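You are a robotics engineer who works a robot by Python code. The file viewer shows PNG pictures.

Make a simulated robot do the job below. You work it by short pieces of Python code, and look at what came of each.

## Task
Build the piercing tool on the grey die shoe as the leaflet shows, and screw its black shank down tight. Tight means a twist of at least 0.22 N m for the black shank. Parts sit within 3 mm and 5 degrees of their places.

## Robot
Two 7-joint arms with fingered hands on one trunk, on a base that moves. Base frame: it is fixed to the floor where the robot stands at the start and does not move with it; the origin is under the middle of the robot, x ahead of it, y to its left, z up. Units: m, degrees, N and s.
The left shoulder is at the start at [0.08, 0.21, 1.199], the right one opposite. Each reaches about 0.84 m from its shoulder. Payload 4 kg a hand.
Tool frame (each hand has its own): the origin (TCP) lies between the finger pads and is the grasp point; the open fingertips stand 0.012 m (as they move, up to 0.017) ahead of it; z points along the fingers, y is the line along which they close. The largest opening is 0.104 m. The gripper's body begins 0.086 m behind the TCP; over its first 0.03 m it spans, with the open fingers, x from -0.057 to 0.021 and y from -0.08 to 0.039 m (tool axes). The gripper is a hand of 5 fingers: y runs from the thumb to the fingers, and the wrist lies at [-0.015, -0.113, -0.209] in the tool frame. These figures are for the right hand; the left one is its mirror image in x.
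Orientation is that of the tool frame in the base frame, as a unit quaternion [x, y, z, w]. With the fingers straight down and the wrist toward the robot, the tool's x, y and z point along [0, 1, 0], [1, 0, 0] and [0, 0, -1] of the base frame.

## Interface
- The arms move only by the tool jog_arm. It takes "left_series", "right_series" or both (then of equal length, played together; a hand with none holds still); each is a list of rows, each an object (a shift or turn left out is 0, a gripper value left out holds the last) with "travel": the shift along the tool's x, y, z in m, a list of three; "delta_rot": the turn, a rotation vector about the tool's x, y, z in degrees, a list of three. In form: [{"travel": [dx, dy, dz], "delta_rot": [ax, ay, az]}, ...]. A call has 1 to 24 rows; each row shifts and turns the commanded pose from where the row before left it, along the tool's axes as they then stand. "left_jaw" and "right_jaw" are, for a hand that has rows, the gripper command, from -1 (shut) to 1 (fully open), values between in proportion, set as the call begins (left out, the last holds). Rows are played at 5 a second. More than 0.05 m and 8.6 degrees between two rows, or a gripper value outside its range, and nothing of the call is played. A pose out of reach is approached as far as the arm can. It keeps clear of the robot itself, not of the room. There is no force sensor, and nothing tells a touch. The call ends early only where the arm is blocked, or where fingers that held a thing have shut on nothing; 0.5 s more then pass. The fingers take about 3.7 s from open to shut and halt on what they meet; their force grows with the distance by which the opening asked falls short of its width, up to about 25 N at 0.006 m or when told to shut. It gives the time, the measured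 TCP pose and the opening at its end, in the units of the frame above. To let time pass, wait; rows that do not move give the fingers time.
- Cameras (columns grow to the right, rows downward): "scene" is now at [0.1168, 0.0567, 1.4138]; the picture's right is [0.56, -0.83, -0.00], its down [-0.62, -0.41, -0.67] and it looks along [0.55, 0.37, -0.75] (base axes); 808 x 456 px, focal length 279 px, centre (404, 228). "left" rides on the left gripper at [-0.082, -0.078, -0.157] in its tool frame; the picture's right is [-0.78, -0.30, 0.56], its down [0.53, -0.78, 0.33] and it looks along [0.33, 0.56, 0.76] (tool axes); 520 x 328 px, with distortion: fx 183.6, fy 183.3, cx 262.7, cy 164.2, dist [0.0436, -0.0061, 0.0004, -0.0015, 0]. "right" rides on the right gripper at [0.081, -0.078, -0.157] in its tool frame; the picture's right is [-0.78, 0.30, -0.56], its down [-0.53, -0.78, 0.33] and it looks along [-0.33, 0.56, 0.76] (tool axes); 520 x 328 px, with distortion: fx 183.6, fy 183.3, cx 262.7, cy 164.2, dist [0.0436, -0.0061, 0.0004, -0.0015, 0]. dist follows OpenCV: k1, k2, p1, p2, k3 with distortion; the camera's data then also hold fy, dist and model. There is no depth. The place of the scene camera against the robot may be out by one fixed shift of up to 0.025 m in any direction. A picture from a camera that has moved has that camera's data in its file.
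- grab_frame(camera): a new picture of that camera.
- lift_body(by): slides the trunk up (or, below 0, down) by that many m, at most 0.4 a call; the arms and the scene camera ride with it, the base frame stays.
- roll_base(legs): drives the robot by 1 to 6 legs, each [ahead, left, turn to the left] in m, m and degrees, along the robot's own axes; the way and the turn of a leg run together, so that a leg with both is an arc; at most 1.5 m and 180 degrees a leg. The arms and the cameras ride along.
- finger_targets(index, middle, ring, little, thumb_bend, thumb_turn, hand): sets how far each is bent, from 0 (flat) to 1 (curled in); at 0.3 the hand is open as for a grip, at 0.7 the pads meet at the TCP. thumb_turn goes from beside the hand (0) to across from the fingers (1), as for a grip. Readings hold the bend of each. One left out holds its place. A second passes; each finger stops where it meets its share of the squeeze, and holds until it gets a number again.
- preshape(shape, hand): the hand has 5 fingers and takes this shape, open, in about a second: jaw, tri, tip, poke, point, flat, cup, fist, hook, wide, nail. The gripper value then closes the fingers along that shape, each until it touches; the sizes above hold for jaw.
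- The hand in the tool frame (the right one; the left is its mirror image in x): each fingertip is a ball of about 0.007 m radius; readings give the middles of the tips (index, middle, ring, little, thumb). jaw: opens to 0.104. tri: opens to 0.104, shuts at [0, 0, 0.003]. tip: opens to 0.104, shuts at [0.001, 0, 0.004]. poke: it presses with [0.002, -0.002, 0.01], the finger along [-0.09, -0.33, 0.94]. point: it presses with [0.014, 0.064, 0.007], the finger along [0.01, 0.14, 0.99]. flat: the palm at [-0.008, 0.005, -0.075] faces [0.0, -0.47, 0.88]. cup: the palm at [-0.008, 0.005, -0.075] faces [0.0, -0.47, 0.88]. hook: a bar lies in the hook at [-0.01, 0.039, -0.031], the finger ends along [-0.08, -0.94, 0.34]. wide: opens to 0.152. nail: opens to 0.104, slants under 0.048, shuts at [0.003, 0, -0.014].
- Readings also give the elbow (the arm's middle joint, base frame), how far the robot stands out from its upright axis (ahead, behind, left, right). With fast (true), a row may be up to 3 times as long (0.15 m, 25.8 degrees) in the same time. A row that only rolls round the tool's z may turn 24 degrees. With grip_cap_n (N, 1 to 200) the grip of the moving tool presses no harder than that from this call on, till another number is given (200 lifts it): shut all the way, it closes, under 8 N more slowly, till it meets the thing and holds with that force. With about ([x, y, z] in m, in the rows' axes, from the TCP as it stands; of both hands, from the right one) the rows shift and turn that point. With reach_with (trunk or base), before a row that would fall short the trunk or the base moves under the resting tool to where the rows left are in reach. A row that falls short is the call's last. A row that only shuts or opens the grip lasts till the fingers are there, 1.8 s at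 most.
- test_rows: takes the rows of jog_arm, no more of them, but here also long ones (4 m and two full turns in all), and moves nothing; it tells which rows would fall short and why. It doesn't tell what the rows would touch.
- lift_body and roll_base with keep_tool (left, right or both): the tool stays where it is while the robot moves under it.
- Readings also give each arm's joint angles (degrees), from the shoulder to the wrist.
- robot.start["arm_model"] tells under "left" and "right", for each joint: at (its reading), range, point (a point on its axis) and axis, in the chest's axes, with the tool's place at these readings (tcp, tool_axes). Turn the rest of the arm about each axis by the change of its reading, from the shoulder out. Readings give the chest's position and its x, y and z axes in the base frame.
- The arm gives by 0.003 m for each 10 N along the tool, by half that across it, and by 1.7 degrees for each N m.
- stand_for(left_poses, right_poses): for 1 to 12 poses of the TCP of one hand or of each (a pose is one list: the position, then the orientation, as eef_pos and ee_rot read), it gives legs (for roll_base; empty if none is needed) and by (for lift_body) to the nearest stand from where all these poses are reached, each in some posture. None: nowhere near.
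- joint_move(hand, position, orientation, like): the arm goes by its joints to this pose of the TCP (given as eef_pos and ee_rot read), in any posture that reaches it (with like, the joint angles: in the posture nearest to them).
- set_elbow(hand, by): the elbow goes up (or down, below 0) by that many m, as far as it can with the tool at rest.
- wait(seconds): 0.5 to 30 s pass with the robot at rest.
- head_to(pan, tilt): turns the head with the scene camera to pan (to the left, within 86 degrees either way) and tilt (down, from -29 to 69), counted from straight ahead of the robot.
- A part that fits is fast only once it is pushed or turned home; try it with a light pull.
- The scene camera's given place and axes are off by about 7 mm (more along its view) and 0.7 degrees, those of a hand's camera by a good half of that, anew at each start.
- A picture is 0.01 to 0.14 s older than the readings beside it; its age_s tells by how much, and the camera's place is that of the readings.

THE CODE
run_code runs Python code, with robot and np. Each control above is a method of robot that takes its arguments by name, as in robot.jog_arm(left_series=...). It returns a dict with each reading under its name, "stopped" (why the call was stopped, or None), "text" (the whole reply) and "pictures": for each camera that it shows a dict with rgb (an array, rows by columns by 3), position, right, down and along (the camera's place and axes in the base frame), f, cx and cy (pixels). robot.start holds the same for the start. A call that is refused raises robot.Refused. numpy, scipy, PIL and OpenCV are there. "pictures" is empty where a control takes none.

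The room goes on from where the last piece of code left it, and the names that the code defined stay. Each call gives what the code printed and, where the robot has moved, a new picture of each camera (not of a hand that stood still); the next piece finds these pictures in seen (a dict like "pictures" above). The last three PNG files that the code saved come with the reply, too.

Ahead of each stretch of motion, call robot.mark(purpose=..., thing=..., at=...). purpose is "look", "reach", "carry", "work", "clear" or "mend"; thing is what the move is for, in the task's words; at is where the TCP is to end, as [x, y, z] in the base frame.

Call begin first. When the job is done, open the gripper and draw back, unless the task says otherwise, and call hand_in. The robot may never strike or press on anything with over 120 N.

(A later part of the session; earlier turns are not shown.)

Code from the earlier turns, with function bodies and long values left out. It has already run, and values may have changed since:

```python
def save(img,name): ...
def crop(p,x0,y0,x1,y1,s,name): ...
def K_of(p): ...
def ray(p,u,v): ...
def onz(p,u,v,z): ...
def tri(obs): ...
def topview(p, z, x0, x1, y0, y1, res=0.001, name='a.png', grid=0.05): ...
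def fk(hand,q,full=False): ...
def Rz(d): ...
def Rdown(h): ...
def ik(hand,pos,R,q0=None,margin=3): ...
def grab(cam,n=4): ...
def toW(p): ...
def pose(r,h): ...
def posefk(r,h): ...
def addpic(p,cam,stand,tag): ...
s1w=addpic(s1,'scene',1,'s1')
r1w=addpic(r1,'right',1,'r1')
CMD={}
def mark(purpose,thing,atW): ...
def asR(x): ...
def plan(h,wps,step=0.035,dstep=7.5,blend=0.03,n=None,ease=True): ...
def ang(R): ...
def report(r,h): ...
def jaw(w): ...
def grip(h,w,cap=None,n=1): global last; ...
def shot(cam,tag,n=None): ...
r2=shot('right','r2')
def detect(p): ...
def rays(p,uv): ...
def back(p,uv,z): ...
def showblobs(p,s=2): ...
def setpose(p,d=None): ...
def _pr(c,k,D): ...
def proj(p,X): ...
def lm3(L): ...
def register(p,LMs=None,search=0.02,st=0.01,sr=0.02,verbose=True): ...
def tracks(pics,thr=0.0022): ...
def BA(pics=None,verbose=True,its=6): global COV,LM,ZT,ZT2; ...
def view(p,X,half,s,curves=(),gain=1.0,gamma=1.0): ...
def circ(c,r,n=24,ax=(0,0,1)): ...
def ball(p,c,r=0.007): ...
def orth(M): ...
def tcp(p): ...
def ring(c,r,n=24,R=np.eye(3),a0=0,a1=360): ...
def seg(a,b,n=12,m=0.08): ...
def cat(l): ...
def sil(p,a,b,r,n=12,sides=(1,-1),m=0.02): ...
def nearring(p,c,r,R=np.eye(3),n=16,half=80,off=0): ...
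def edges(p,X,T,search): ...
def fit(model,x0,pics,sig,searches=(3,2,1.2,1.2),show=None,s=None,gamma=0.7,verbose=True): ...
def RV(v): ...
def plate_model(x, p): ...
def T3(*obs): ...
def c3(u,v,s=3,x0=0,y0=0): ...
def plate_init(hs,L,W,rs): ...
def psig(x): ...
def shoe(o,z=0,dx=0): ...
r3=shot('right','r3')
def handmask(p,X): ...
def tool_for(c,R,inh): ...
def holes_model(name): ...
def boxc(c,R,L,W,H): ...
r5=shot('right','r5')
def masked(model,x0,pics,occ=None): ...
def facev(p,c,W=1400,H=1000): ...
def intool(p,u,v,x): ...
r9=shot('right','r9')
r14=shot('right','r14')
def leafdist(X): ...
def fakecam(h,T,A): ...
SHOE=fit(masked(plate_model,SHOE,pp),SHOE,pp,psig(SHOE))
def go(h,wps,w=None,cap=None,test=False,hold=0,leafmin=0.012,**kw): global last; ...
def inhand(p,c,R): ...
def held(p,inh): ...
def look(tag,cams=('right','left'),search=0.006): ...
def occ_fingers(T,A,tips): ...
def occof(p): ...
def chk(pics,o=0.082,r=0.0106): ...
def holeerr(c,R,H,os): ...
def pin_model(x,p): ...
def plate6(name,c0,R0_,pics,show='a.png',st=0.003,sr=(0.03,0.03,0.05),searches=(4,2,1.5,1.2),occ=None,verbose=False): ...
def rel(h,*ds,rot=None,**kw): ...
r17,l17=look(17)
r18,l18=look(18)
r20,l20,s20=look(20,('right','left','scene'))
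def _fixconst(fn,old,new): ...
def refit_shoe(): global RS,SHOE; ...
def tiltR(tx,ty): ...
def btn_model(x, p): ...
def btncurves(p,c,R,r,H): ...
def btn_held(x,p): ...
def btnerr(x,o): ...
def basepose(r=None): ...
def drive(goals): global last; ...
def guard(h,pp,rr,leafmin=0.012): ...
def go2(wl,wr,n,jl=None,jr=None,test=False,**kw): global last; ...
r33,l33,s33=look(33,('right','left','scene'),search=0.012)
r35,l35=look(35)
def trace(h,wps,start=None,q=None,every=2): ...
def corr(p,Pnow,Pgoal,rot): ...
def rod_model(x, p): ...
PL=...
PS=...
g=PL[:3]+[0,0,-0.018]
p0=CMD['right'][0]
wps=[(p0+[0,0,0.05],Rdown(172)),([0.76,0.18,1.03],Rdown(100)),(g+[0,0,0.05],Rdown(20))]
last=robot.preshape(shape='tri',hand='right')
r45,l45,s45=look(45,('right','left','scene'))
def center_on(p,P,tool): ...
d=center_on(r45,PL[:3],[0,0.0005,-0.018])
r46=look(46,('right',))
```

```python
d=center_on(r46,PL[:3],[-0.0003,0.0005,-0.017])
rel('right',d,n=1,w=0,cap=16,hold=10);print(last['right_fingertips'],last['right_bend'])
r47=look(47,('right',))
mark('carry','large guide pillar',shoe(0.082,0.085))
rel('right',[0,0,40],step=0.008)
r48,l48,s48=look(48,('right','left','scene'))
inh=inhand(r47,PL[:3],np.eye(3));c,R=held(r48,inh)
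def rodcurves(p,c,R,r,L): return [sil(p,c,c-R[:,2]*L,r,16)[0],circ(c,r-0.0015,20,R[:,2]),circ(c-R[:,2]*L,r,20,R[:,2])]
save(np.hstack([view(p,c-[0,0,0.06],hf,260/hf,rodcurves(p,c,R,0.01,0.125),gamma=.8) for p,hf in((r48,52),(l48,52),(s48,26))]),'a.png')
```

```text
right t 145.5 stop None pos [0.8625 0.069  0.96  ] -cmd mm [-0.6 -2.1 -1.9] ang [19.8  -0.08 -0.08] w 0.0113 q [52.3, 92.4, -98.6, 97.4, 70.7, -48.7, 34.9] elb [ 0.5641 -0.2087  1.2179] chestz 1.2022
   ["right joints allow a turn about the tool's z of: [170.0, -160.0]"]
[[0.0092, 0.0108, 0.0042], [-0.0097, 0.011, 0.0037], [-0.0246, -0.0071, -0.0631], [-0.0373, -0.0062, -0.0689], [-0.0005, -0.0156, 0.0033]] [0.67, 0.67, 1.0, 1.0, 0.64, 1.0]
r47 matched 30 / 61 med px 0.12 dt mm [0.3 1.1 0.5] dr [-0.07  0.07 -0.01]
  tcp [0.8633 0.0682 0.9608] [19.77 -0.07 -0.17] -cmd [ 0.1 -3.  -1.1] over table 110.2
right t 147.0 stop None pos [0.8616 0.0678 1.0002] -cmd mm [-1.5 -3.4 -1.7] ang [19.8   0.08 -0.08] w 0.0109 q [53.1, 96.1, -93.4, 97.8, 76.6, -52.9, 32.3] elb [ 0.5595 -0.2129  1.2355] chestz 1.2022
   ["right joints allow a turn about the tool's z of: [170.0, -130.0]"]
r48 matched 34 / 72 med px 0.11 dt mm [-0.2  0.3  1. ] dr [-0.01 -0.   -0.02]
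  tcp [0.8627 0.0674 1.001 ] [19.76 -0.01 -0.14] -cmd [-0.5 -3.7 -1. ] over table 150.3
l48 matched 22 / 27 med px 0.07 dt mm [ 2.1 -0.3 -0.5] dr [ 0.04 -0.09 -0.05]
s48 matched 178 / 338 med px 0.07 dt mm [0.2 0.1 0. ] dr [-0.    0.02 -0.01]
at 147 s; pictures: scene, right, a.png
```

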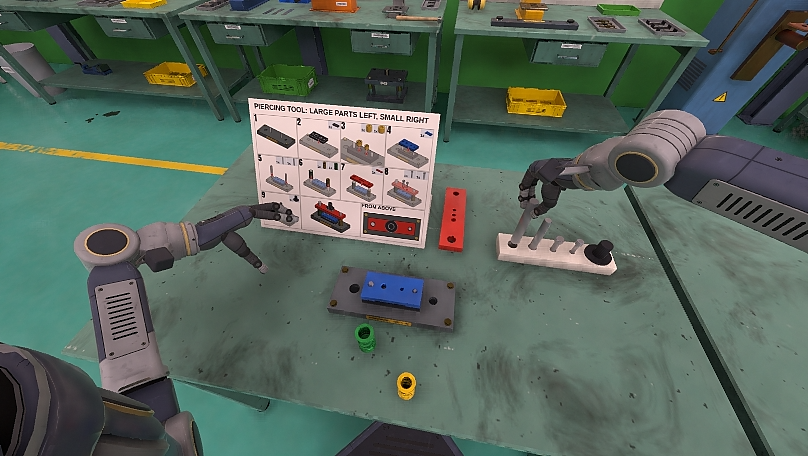

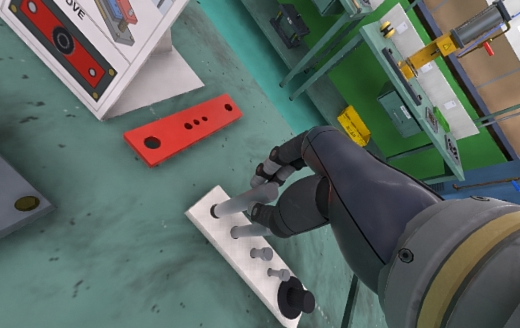

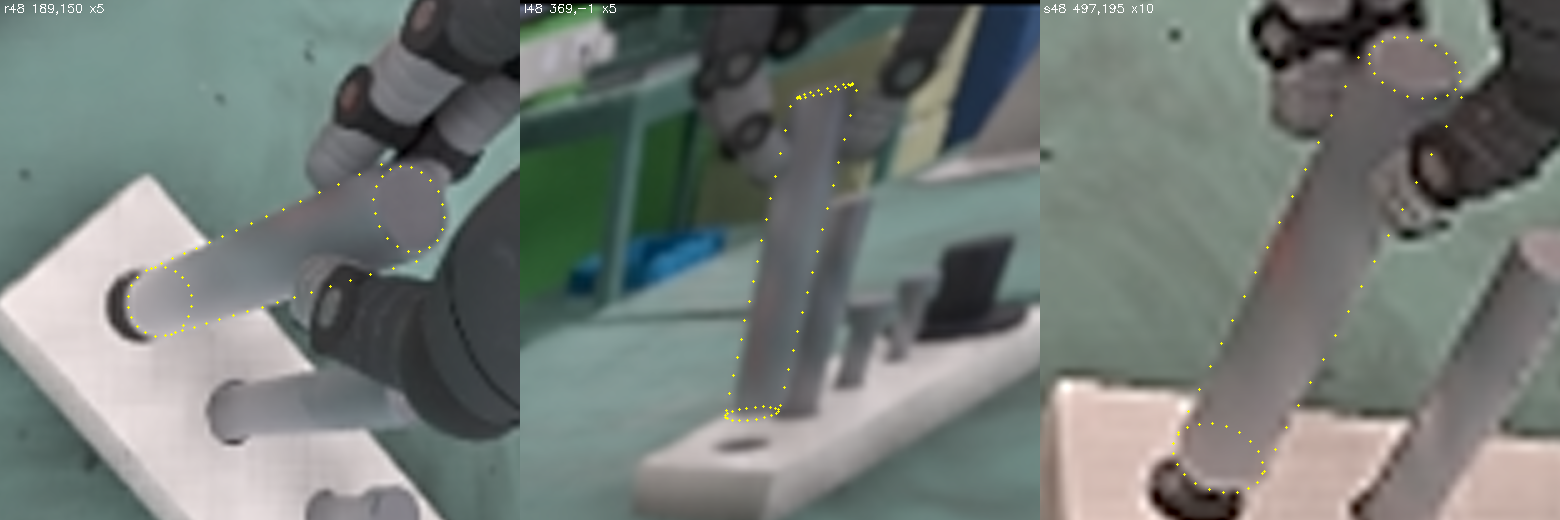

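```python
inh=inhand(r48,c,R);Ag=Rdown(40);Tg=shoe(0.082,0.125+0.007)-Ag@inh[0]+[0,0.002,0.001];print(Tg);assert np.linalg.norm(Tg-[0.7,0.405,0.99])<0.008
p0=CMD['right'][0]
go('right',[(p0+[-0.02,0.04,0.045],None),(Tg+[0,-0.01,0.06],Ag),(Tg+[0,0,0.03],None),(Tg,None)],step=0.032,blend=0.018)
r49,l49,s49=look(49,('right','left','scene'))
def rod_held(x,p):
    R=tiltR(x[3],x[4]);b=x[:3];c=b+R[:,2]*x[6]   # bottom centre, tilt, radius, length, top flat radius
    l=[sil(p,b+R[:,2]*0.003,c-R[:,2]*(0.05 if p['cam']=='right' else 0.035),x[5],20),nearring(p,b+R[:,2]*0.0015,x[5],R,10,70)]
    if p['cam']=='right': l.append(ring(c,x[7],20,R))
    return cat(l)
c,R=held(r49,inh)
x=fit(rod_held,np.r_[c-[0,0,0.125],0,0,0.01,0.125,0.0085],[r49,l49],[.002,.002,.002,.02,.02,.0003,.002,.0004],searches=(2,1.5,1.2),show='a.png')
def roderr(x,o,z=0): print('  bottom',np.round((x[:3]-shoe(o,z))*1000,2),'tilt',np.degrees(x[3:5]).round(2))
roderr(x,0.082)
```

```text
[0.6988 0.4049 0.9907]
right t 150.4 stop None pos [0.6991 0.4023 0.9921] -cmd mm [ 0.3 -2.6  1.4] ang [39.9  -0.09  0.07] w 0.0109 q [-1.6, 99.0, -97.1, 99.0, 62.8, -65.8, 70.5] elb [0.6899 0.0293 1.2435] chestz 1.1975
   ["right joints allow a turn about the tool's z of: [140.0, -150.0]"]
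r49 matched 32 / 49 med px 0.07 dt mm [ 0.   0.3 -0.2] dr [ 0.01  0.04 -0.  ]
  tcp [0.699  0.4028 0.9909] [39.88 -0.15 -0.04] -cmd [ 0.2 -2.1  0.1] over table 140.2
l49 matched 21 / 21 med px 0.08 dt mm [ 0.6 -0.7  0.2] dr [ 0.04 -0.04 -0.05]
s49 matched 129 / 257 med px 0.05 dt mm [ 0.1 -0.1 -0.1] dr [ 0.02 -0.   -0.01]
 x [696.59 403.12 885.13  -5.77  19.23  10.15 125.64   8.51] 
 sd [0.18 0.11 0.31 1.67 3.15 0.05 0.52 0.12] med px [0.1, 0.23]
  bottom [-2.74 -0.51  9.79] tilt [-0.33  1.1 ]
at 150 s; pictures: scene, right, a.png
```

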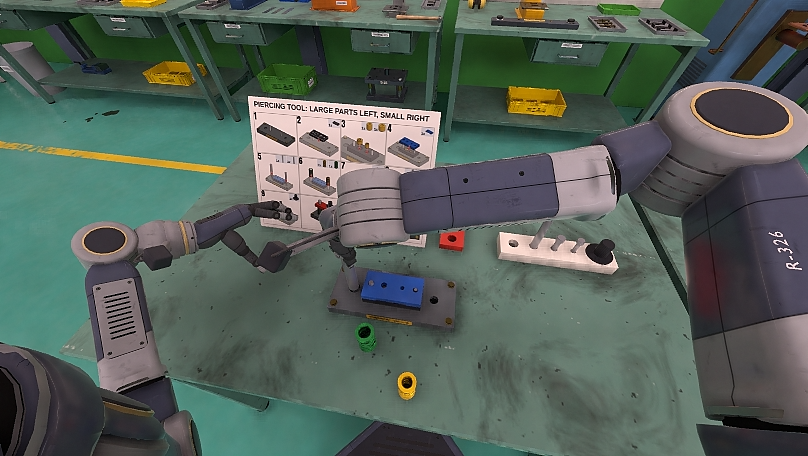

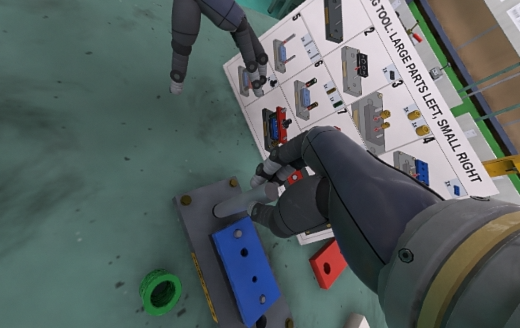

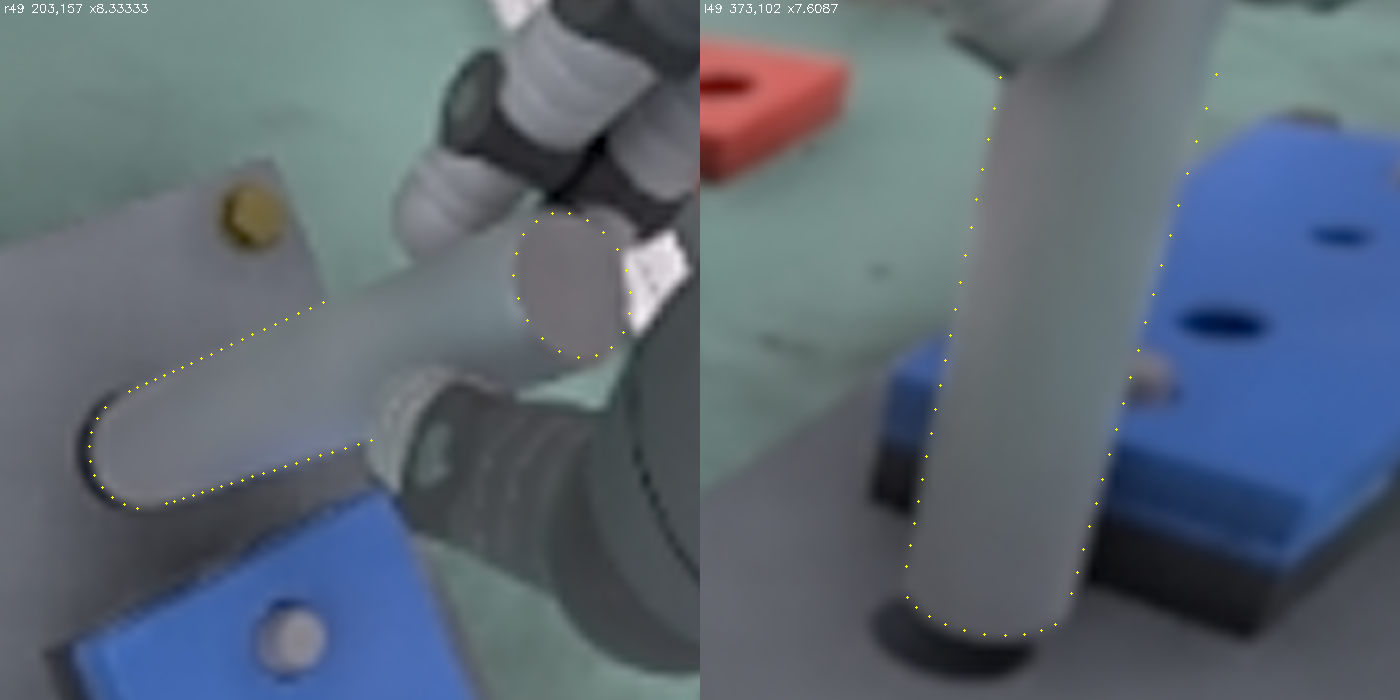

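```python
def rodstep(tag,p,x,o,z,zref=0,model=None,sig=None,n=2,rotate=True,pics=('right','left')):
    inh=inhand(p,x[:3],tiltR(*x[3:5]));rot=np.r_[-np.degrees(x[3:5]),0]*(1 if rotate else 0)
    d=corr(p,x[:3],shoe(o,zref+z),rot);print('  move',d,rot);assert np.abs(d[:2]).max()<8
    rel('right',d,rot=rot,n=n,ease=False)
    return rodfit(tag,inh,x,o,zref,model,sig,pics)
def rodfit(tag,inh,x,o,zref=0,model=None,sig=None,pics=('right','left')):
    ps=look(tag,pics);b,R=held(ps[0],inh);ax=R[:,2]
    x=fit(model or rod_held,np.r_[b,-ax[1],ax[0],x[5:]],ps,sig or [.001,.001,.001,.01,.01,.0003,.0005,.0004],searches=(2,1.5,1.2),show='a.png');roderr(x,o,zref)
    return ps,x
(r50,l50),x=rodstep(50,r49,x,0.082,0.002)
```

```text
move [ 0.7069 -0.0989 -7.7645] [ 0.3308 -1.1019  0.    ]
right t 151.1 stop None pos [0.6987 0.403  0.9817] -cmd mm [-0.8 -1.8 -1.2] ang [39.9   0.19 -1.12] w 0.0109 q [-1.7, 98.0, -98.3, 99.7, 59.8, -65.4, 72.2] elb [0.6925 0.0302 1.2426] chestz 1.1975
   ["right joints allow a turn about the tool's z of: [150.0, -160.0]"]
r50 matched 32 / 49 med px 0.06 dt mm [ 1.3 -0.6 -0.3] dr [ 0.04 -0.   -0.03]
  tcp [0.6998 0.4029 0.9828] [39.9   0.23 -1.14] -cmd [ 0.2 -1.9 -0.1] over table 132.2
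l50 matched 20 / 21 med px 0.05 dt mm [ 0.5 -0.6  0.1] dr [ 0.04 -0.04 -0.06]
 x [699.2  404.16 877.3    3.     4.02  10.16 125.16   8.63] 
 sd [0.16 0.11 0.27 1.71 3.08 0.05 0.5  0.11] med px [0.11, 0.22]
  bottom [-0.12  0.52  1.95] tilt [0.17 0.23]
at 151 s; pictures: scene, right, a.png
```

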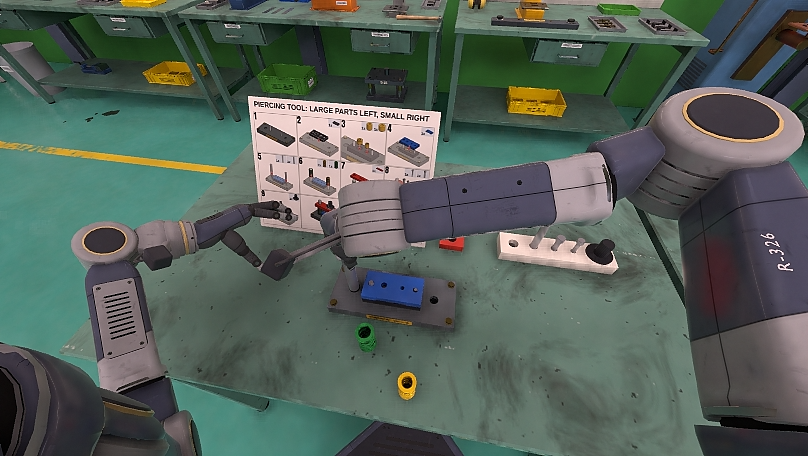

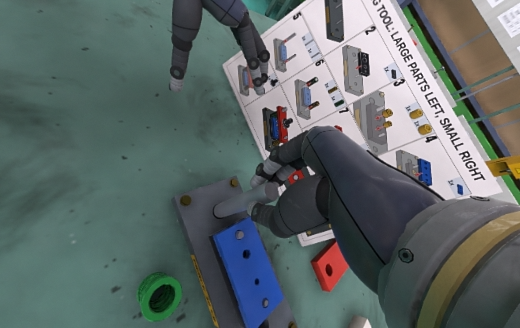

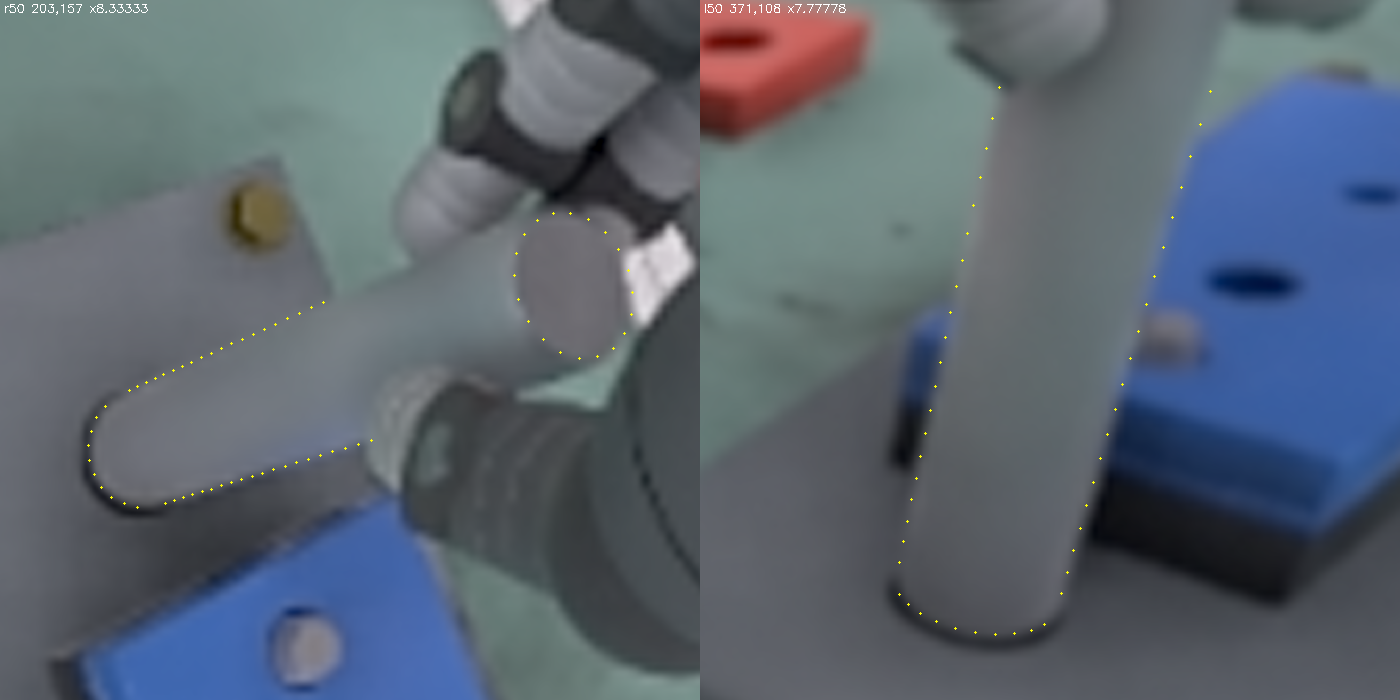

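```python
def zerr(p): return (tcp(p)[0][2]-p['cmd'][p['cam']][0][2])*1000
def topshift(p,q,c,r):
    # shift of a held round top in the hand picture, px
    inh=inhand(p,c,np.eye(3));out=[]
    for s in (p,q):
        x=fit(lambda x,_:ring(x[:3],x[3],24),np.r_[held(s,inh)[0],r],[s],[.003,.003,0,.0003],searches=(3,1.5,1.2),verbose=False);out.append(proj(s,x[:3])[0])
    print('  top moved in hand px',np.round(out[1]-out[0],2));return out[1]-out[0]
ctop=x[:3]+tiltR(*x[3:5])[:,2]*x[6]
rel('right',[0.1,-0.45,-1.5],[0,0,-10.5],step=0.003,ease=False)
r51=look(51,('right',));sft=topshift(r50,r51,ctop,0.0085)
if zerr(r51)-zerr(r50)<1.3 and np.abs(sft).max()<0.8:
    rel('right',[0,0,-15],step=0.004,ease=False)
    r52,l52=look(52);topshift(r50,r52,ctop,0.0085)
    print('depth',(tcp(r50)[0][2]-tcp(r52)[0][2])*1000-1.95)
    save(np.hstack([view(r52,(245,200),(60,60),6),view(l52,(410,150),(60,60),6)]),'a.png')
```

```text
right t 152.4 stop None pos [0.7    0.4038 0.9706] -cmd mm [ 0.3 -0.5 -0.3] ang [39.9   0.19 -1.12] w 0.0109 q [-1.9, 96.4, -99.5, 99.4, 57.7, -64.7, 72.9] elb [0.6926 0.0346 1.2339] chestz 1.1975
   ["right joints allow a turn about the tool's z of: [140.0, -160.0]"]
r51 matched 32 / 50 med px 0.05 dt mm [-0.7 -0.5 -0.8] dr [ 0.    0.07 -0.02]
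  tcp [0.7007 0.4035 0.9705] [39.92  0.19 -1.14] -cmd [ 1.  -0.9 -0.4] over table 119.9
  top moved in hand px [-0.02  0.04]
right t 153.5 stop None pos [0.6985 0.4036 0.9585] -cmd mm [-1.1 -0.7  2.6] ang [39.9   0.51 -1.06] w 0.011 q [-2.0, 94.7, -100.6, 99.4, 55.4, -64.0, 73.8] elb [0.6931 0.0289 1.2256] chestz 1.1976
   ["right joints allow a turn about the tool's z of: [140.0, -170.0]"]
r52 matched 31 / 45 med px 0.06 dt mm [ 0.2 -1.1  0.6] dr [-0.03 -0.02  0.05]
  tcp [0.7    0.4031 0.9593] [39.93  0.45 -1.25] -cmd [ 0.3 -1.2  3.4] over table 108.7
l52 matched 17 / 17 med px 0.08 dt mm [ 1.1 -0.8 -0. ] dr [ 0.04 -0.06 -0.04]
  top moved in hand px [ 0.   -0.46]
depth 21.552930133463274
at 154 s; pictures: scene, right, a.png
```

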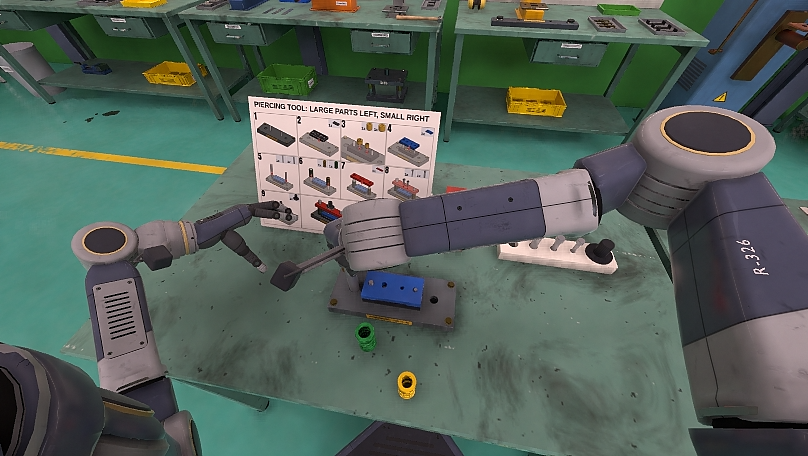

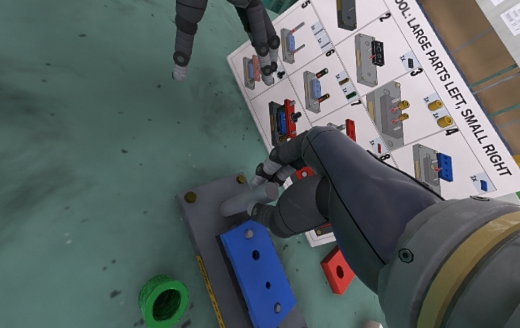

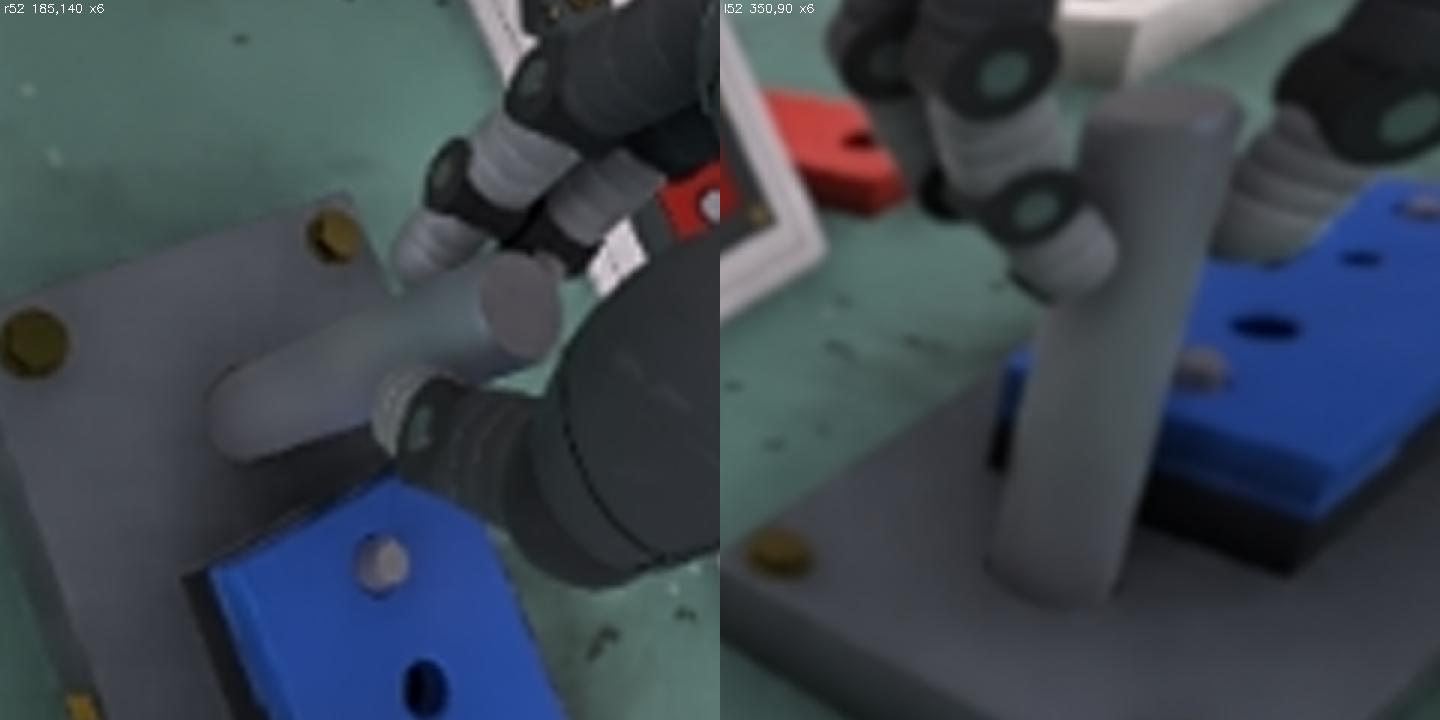

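```python
for p in (r18,r17): register(p,search=0.005,st=0.001,sr=0.002,verbose=False)
ims=[]
for p in (r18,r35,r33):
    ims.append(np.hstack([view(p,shoe(0.082,-0.005),16,11,cv_,gain=2.2) for cv_ in ([],[circ(shoe(0.082,-0.020),0.0103,16)],[circ(shoe(0.082,-0.022),0.0103,16)],[circ(shoe(0.082,-0.025),0.0103,16)])]))
save(np.vstack(ims),'a.png')
for p in (r18,r17,r35,r33,r5):
    xx=fit(lambda x,p:nearring(p,shoe(0.082,x[0]),0.0103,n=14,half=45,off=180),[-0.022],[p],[0.003],searches=(2,1.2),verbose=False);print(p['tag'],xx*1000)
```

```text
r18 [-15.6193]
r17 [-17.285]
r35 [-16.4844]
r33 [-16.5554]
r5 [-15.8124]
at 154 s; pictures: a.png
```

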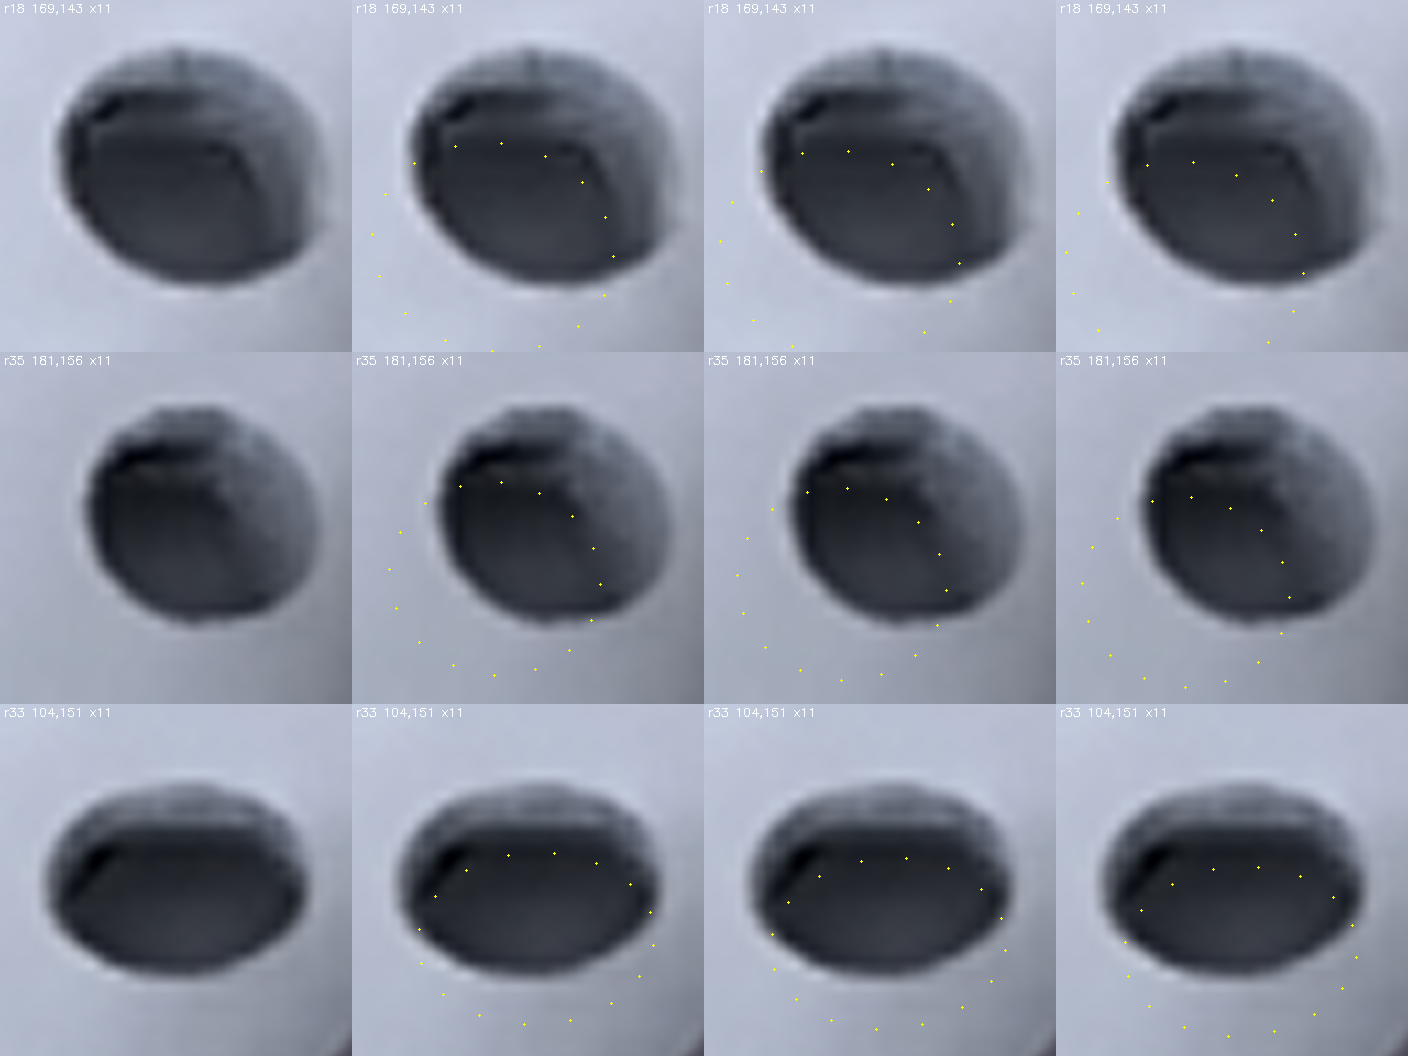

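```python
mark('work','large guide pillar',tcp(r52)[0])
rel('right',[0,0,-3],n=1)
r53=look(53,('right',));topshift(r50,r53,ctop,0.0085)
rel('right',[0,0,9],n=3,ease=False)
r54,l54=look(54);topshift(r50,r54,ctop,0.0085)
def pil_top(x,p):
    R=tiltR(x[3],x[4]);c=x[:3]
    return cat([ring(c,x[5]-0.0015,20,R) if p['cam']=='right' else nearring(p,c,x[5]-0.0012,R,10,60,180),sil(p,c-R[:,2]*0.05,c-R[:,2]*(c[2]-SHOE[2]-0.003),x[5],16)])
for ps in ((r52,l52),(r54,l54)):
    xx=fit(pil_top,np.r_[shoe(0.082,0.1035),0,0,0.01],ps,[.001,.001,.002,.02,.02,.0003],searches=(2,1.5,1.2),verbose=False,show='a.png');print((xx[:3]-shoe(0.082))*1000,np.degrees(xx[3:5]))
```

```text
right t 153.9 stop None pos [0.6988 0.4044 0.9588] -cmd mm [-0.9  0.   5.9] ang [39.79  0.63 -1.29] w 0.011 q [-2.1, 94.5, -100.7, 99.2, 55.2, -64.0, 73.8] elb [0.6941 0.0313 1.2271] chestz 1.1976
   ["right joints allow a turn about the tool's z of: [140.0, -190.0]"]
r53 matched 32 / 50 med px 0.06 dt mm [ 0.1 -1.2  0.5] dr [-0.03 -0.03  0.05]
  tcp [0.7    0.4038 0.9588] [39.93  0.55 -1.33] -cmd [ 0.4 -0.5  5.9] over table 108.2
  top moved in hand px [ 0.13 -0.37]
right t 154.8 stop None pos [0.7005 0.4029 0.9623] -cmd mm [ 0.8 -1.5  0.4] ang [39.79  0.29 -1.18] w 0.0102 q [-2.0, 95.1, -100.7, 99.3, 55.9, -64.0, 73.7] elb [0.6941 0.0337 1.2296] chestz 1.2005
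   ["right joints allow a turn about the tool's z of: [140.0, -160.0]"]
r54 matched 31 / 46 med px 0.06 dt mm [0.4 0.5 0.4] dr [ 0.06 -0.05 -0.01]
  tcp [0.7007 0.403  0.9617] [39.89  0.26 -1.15] -cmd [ 1.1 -1.3 -0.3] over table 111.0
l54 matched 17 / 17 med px 0.06 dt mm [ 0.8 -1.7  0.2] dr [-0.07 -0.04 -0.05]
  top moved in hand px [-0.13  0.03]
[  1.2307   0.5808 103.112 ] [-0.1831  0.7508]
[  2.2123   0.1824 104.8015] [-0.1504  1.1751]
at 155 s; pictures: scene, a.png
```

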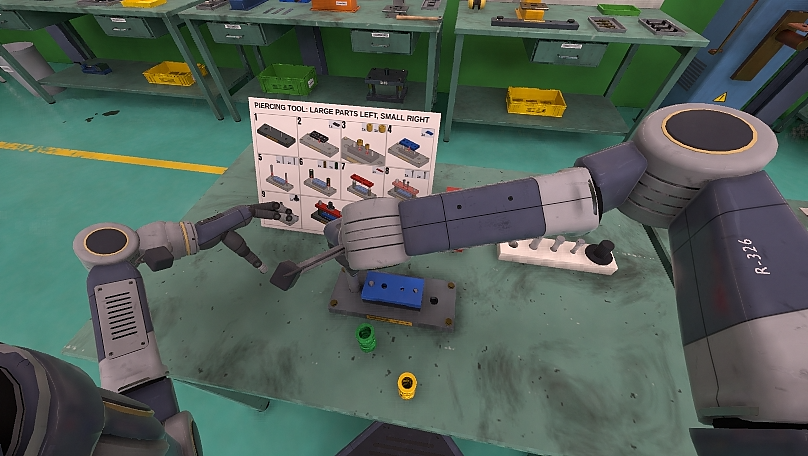

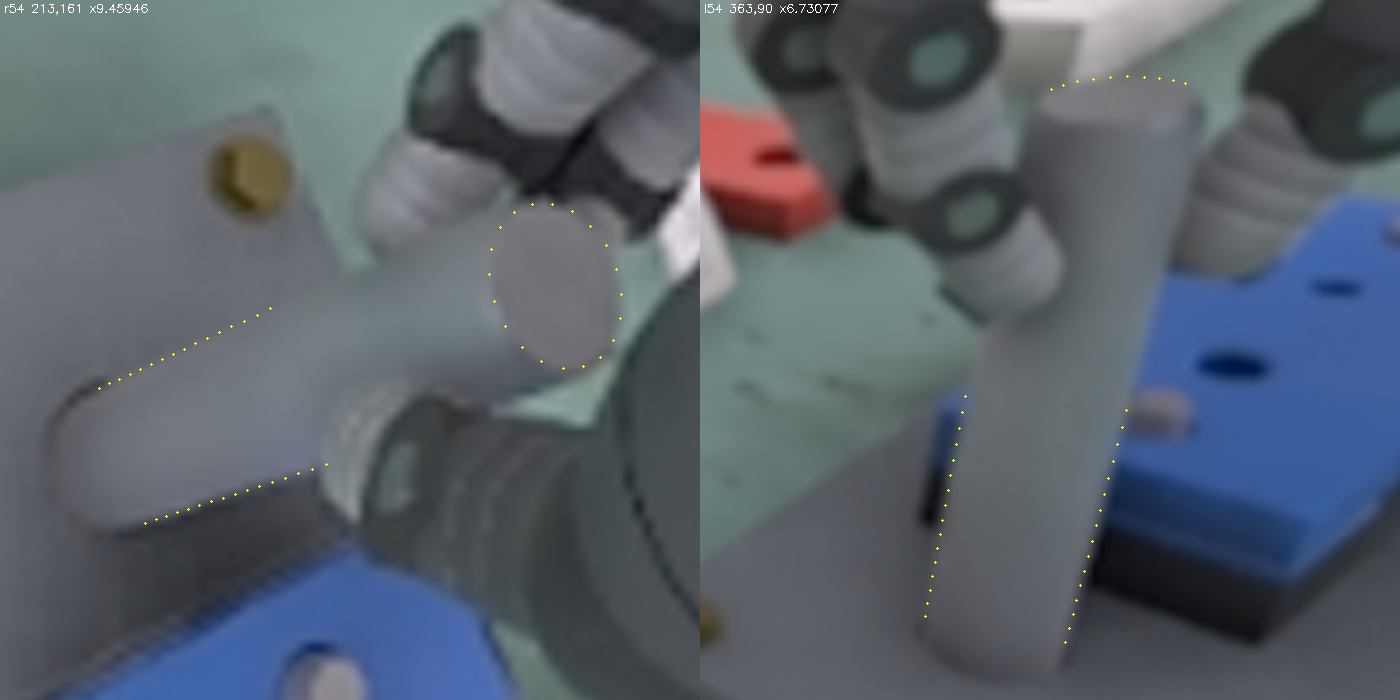

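```python
rel('right',[-1.8,-0.2,-6],n=2)
mark('clear','large guide pillar',CMD['right'][0]+[0,0,0.06])
rel('right',[0,0,2.5],w=0.034,n=1,hold=6)
r55,l55=look(55)
xx=fit(pil_top,np.r_[shoe(0.082,0.1032),0,0,0.01],(r55,l55),[.001,.001,.002,.02,.02,.0003],searches=(2,1.5,1.2),verbose=False,show='a.png');print((xx[:3]-shoe(0.082))*1000,np.degrees(xx[3:5]))
```

```text
right t 155.5 stop None pos [0.6967 0.4045 0.9597] -cmd mm [-1.1  0.4  3.8] ang [39.9   0.38 -1.25] w 0.0103 q [-2.3, 94.5, -101.0, 99.4, 55.0, -64.0, 74.3] elb [0.6956 0.0337 1.2264] chestz 1.2006
   ["right joints allow a turn about the tool's z of: [140.0, -190.0]"]
right t 157.2 stop None pos [0.6977 0.4028 0.9585] -cmd mm [-0.2 -1.4  0.1] ang [39.9   0.29 -1.18] w 0.032 q [-2.2, 94.4, -101.1, 99.4, 55.0, -64.0, 74.2] elb [0.6909 0.0332 1.2293] chestz 1.2004
   ["right joints allow a turn about the tool's z of: [140.0, -190.0]"]
r55 matched 30 / 42 med px 0.06 dt mm [-0.8 -0.9 -0.4] dr [-0.04  0.04 -0.06]
  tcp [0.6989 0.4031 0.9581] [39.9   0.25 -1.14] -cmd [ 1.1 -1.  -0.3] over table 107.5
l55 matched 16 / 18 med px 0.07 dt mm [ 0.7 -1.7  0.3] dr [-0.07 -0.04 -0.06]
[  0.3214   0.1803 103.2192] [-0.0323  0.5168]
at 157 s; pictures: scene, right, a.png
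```

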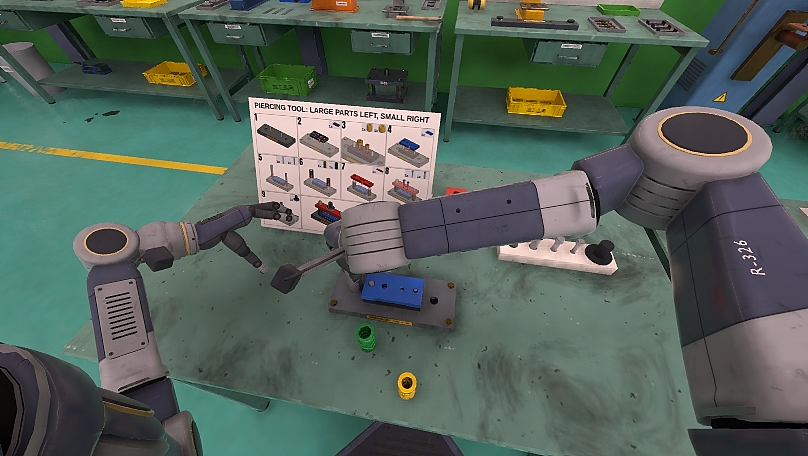

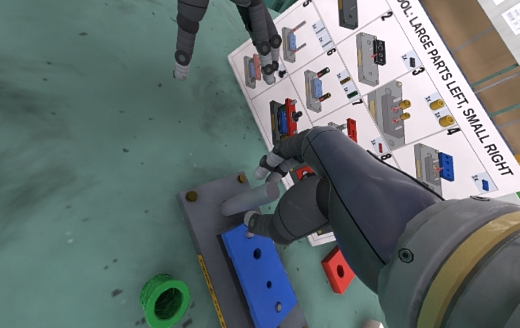

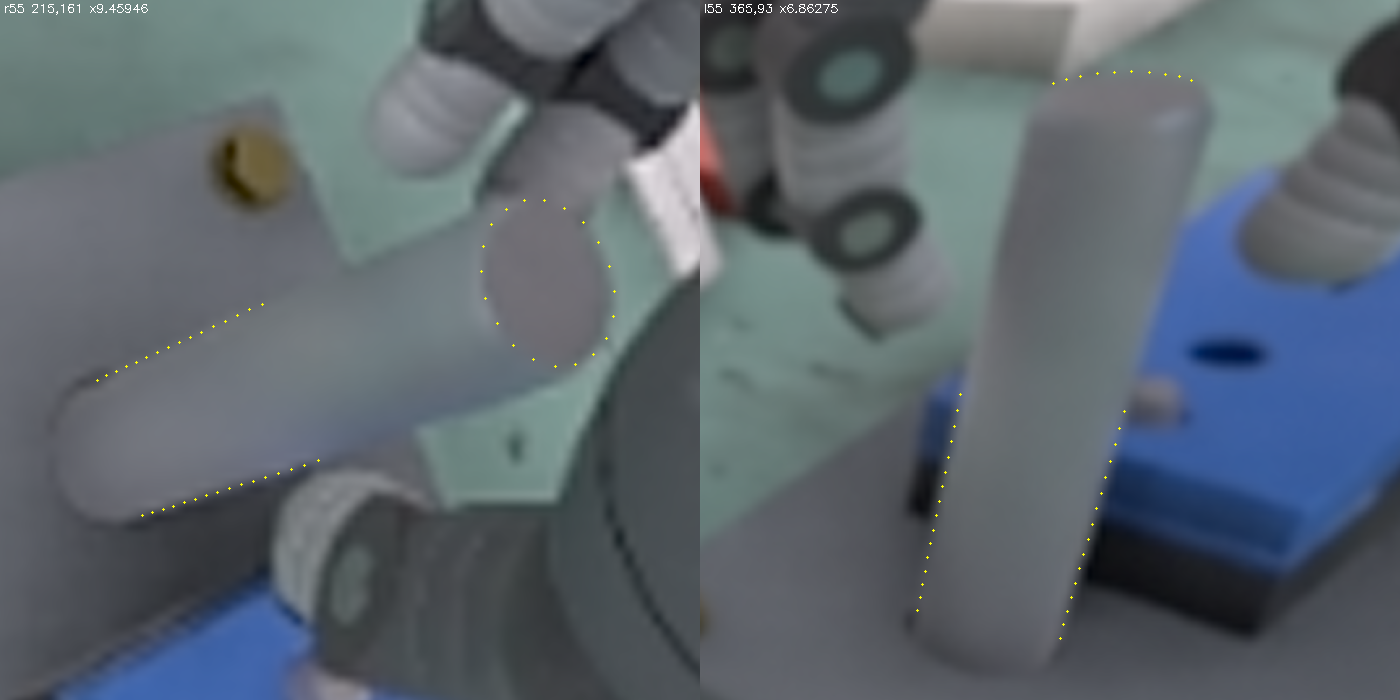

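```python
g=PS[:3]+[0,0.003,-0.017]
mark('reach','small guide pillar',PS[:3]-[0,0,0.018])
p0=CMD['right'][0]
go('right',[(p0+[0,0,0.075],None),(g+[0,0,0.075],Rdown(20)),(g+[0,0,0.038],None)],step=0.04,blend=0.02,w=0.029)
r56,s56=look(56,('right','scene'))
PS=fit(masked(rod_model,PS,[r56,s56,r20,r2],occof(r56)),PS,[r56,s56,r20,r2],[.003,.003,.003,.03,.03,.001,0],searches=(2,1.5,1.2),show='b.png')
d=center_on(r56,PS[:3],[-0.0002,0.0008,-0.018]);print(d);assert np.abs(d[:2]).max()<4
rel('right',[d[0],d[1],-10],[0,0,d[2]+10],step=0.012)
r57=look(57,('right',));print(inhand(r57,PS[:3],np.eye(3))[0])
```

```text
right t 160.5 stop None pos [0.8651 0.0231 0.9896] -cmd mm [ 2.  -3.4 -2.5] ang [20.01  0.24 -0.08] w 0.0271 q [59.2, 93.0, -92.5, 96.0, 79.5, -51.9, 22.4] elb [ 0.5322 -0.2278  1.216 ] chestz 1.1987
   ["right joints allow a turn about the tool's z of: [180.0, -120.0]"]
r56 matched 38 / 73 med px 0.12 dt mm [ 0.2 -0.6 -0.4] dr [-0.05  0.05 -0.02]
  tcp [0.8642 0.0227 0.9902] [19.92  0.15 -0.16] -cmd [ 1.  -3.8 -1.9] over table 139.5
s56 matched 169 / 322 med px 0.08 dt mm [ 0.2 -0.  -0.1] dr [ 0.  0. -0.]
 x [863.27  23.84 970.52  -0.01   0.2    7.94  85.  ] 
 sd [0.07 0.1  0.15 2.41 1.81 0.03 0.  ] med px [0.16, 0.21, 0.08, 0.12]
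[ -1.7028   1.1248 -37.6457]
right t 161.7 stop None pos [0.8617 0.0233 0.9537] -cmd mm [ 0.2 -4.3 -0.7] ang [20.01  0.24 -0.08] w 0.0271 q [59.1, 89.3, -97.0, 96.3, 73.8, -48.2, 24.6] elb [ 0.5336 -0.2276  1.1973] chestz 1.2013
   ["right joints allow a turn about the tool's z of: [170.0, -160.0]"]
r57 matched 34 / 56 med px 0.14 dt mm [ 0.4  0.3 -0.1] dr [-0.04 -0.14 -0.03]
  tcp [0.8611 0.0244 0.9539] [19.88  0.05 -0.2 ] -cmd [-0.4 -3.2 -0.5] over table 103.2
[-0.0012  0.002  -0.0166]
at 162 s; pictures: scene, right, b.png
```

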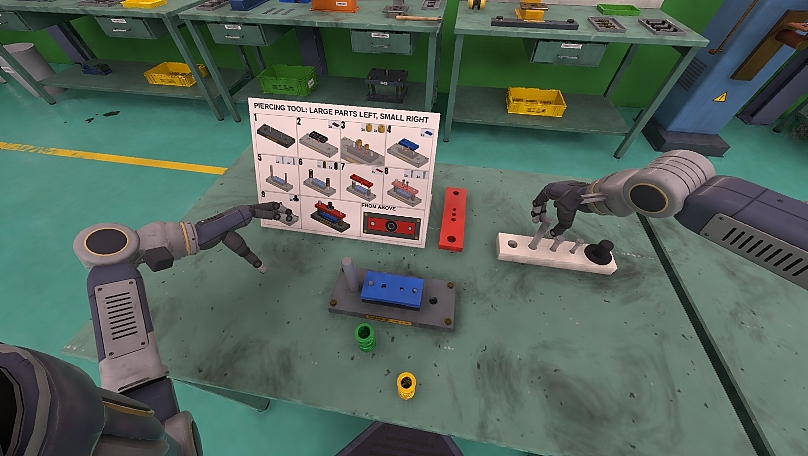

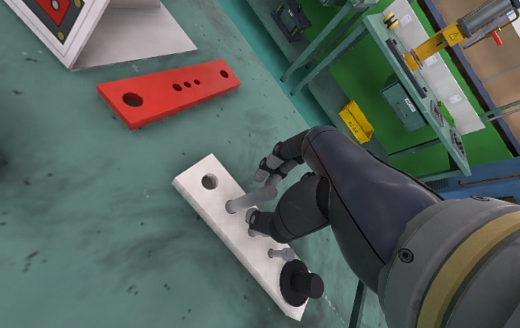

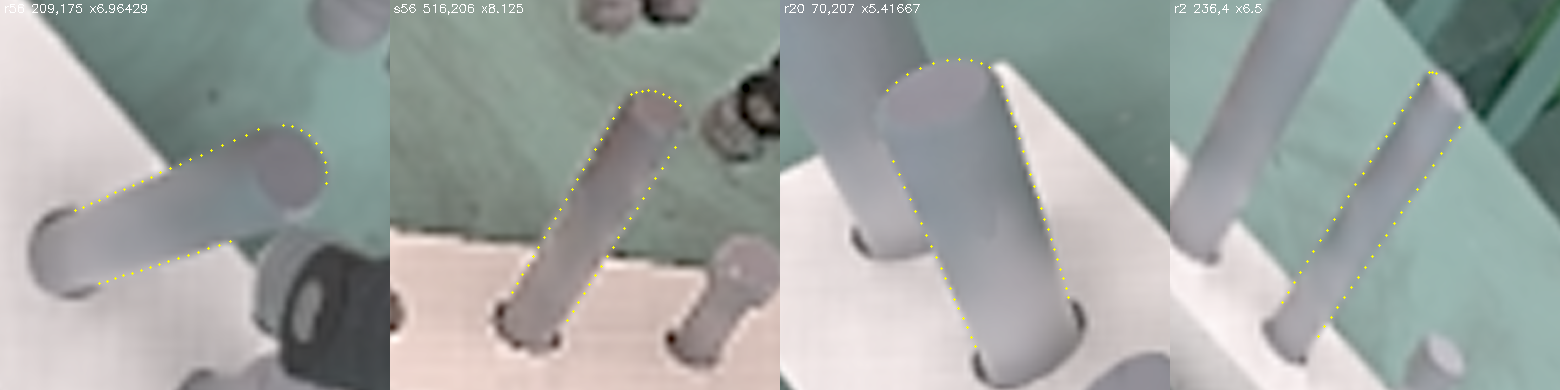

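```python
d=center_on(r57,PS[:3],[-0.0005,0.0012,-0.0166])
rel('right',d,n=1,w=0,cap=11,hold=9);print(last['right_fingertips'],last['right_bend'])
r58=look(58,('right',));inh=inhand(r58,PS[:3],np.eye(3));print(inh[0])
mark('carry','small guide pillar',shoe(-0.082,0.078))
rel('right',[0,0,38],step=0.009)
r59=look(59,('right',));sft=topshift(r58,r59,PS[:3],0.0066);assert np.abs(sft).max()<2 and last['right_grip_width']>0.003
Ag=Rdown(30);Tg=shoe(-0.082,0.117+0.008)-Ag@inh[0]+[0,0.002,0.0];print(Tg);assert np.linalg.norm(Tg-[0.697,0.24,0.983])<0.008
p0=CMD['right'][0]
go('right',[(p0+[-0.03,0.04,0.03],None),(Tg+[0,0,0.035],Ag),(Tg,None)],step=0.032,blend=0.018)
r60,l60,s60=look(60,('right','left','scene'))
c,R=held(r60,inh)
save(np.hstack([view(p,c-[0,0,0.06],hf,260/hf,rodcurves(p,c,R,0.008,0.117),gamma=.8) for p,hf in((r60,52),(l60,52),(s60,26))]),'a.png')
```

```text
right t 164.9 stop None pos [0.8613 0.0247 0.9539] -cmd mm [-1.2 -2.4 -0.6] ang [20.01  0.24 -0.08] w 0.0079 q [59.0, 89.3, -96.9, 96.1, 74.0, -48.2, 24.5] elb [ 0.535  -0.2282  1.1991] chestz 1.2013
   ["right joints allow a turn about the tool's z of: [170.0, -160.0]"]
[[0.0094, 0.0074, 0.0042], [-0.0094, 0.0109, 0.0034], [-0.0247, -0.0042, -0.0642], [-0.0371, -0.0059, -0.0703], [-0.0002, -0.0136, 0.0027]] [0.69, 0.68, 1.0, 1.0, 0.66, 1.0]
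r58 matched 34 / 62 med px 0.12 dt mm [ 0.5  0.8 -0.3] dr [-0.08 -0.05 -0.03]
  tcp [0.8622 0.0241 0.9543] [19.88  0.1  -0.15] -cmd [-0.2 -3.1 -0.1] over table 103.6
[-0.0005  0.001  -0.0162]
right t 166.5 stop None pos [0.8605 0.0259 0.9909] -cmd mm [-1.9 -1.3 -1.6] ang [20.01  0.24 -0.08] w 0.0079 q [59.4, 92.7, -92.2, 96.8, 78.6, -52.4, 23.1] elb [ 0.5317 -0.2272  1.2152] chestz 1.2013
   ["right joints allow a turn about the tool's z of: [180.0, -130.0]"]
r59 matched 40 / 84 med px 0.09 dt mm [-0.6  0.1 -0.4] dr [ 0.03 -0.   -0.05]
  tcp [0.8615 0.0247 0.9915] [19.93  0.11 -0.13] -cmd [-1.  -2.4 -1. ] over table 140.8
  top moved in hand px [-0.86  0.6 ]
[0.6956 0.2416 0.9841]
right t 169.1 stop None pos [0.6963 0.2407 0.983 ] -cmd mm [ 0.7 -1.  -1.1] ang [29.82 -0.01  0.16] w 0.0086 q [29.4, 98.1, -96.1, 123.6, 57.2, -67.2, 74.9] elb [ 0.644  -0.1225  1.2408] chestz 1.1993
   ["right joints allow a turn about the tool's z of: [110.0, -220.0]"]
r60 matched 50 / 79 med px 0.06 dt mm [ 1.1 -1.5  0.3] dr [-0.   -0.03 -0.  ]
  tcp [0.6967 0.2407 0.9834] [29.78 -0.06  0.02] -cmd [ 1.1 -0.9 -0.8] over table 132.7
l60 matched 17 / 21 med px 0.07 dt mm [ 1.2 -0.5  0.2] dr [-0.07 -0.11 -0.05]
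s60 matched 135 / 262 med px 0.07 dt mm [-0.1  0.3 -0.1] dr [-0.   -0.02 -0.  ]
at 169 s; pictures: scene, right, a.png
```

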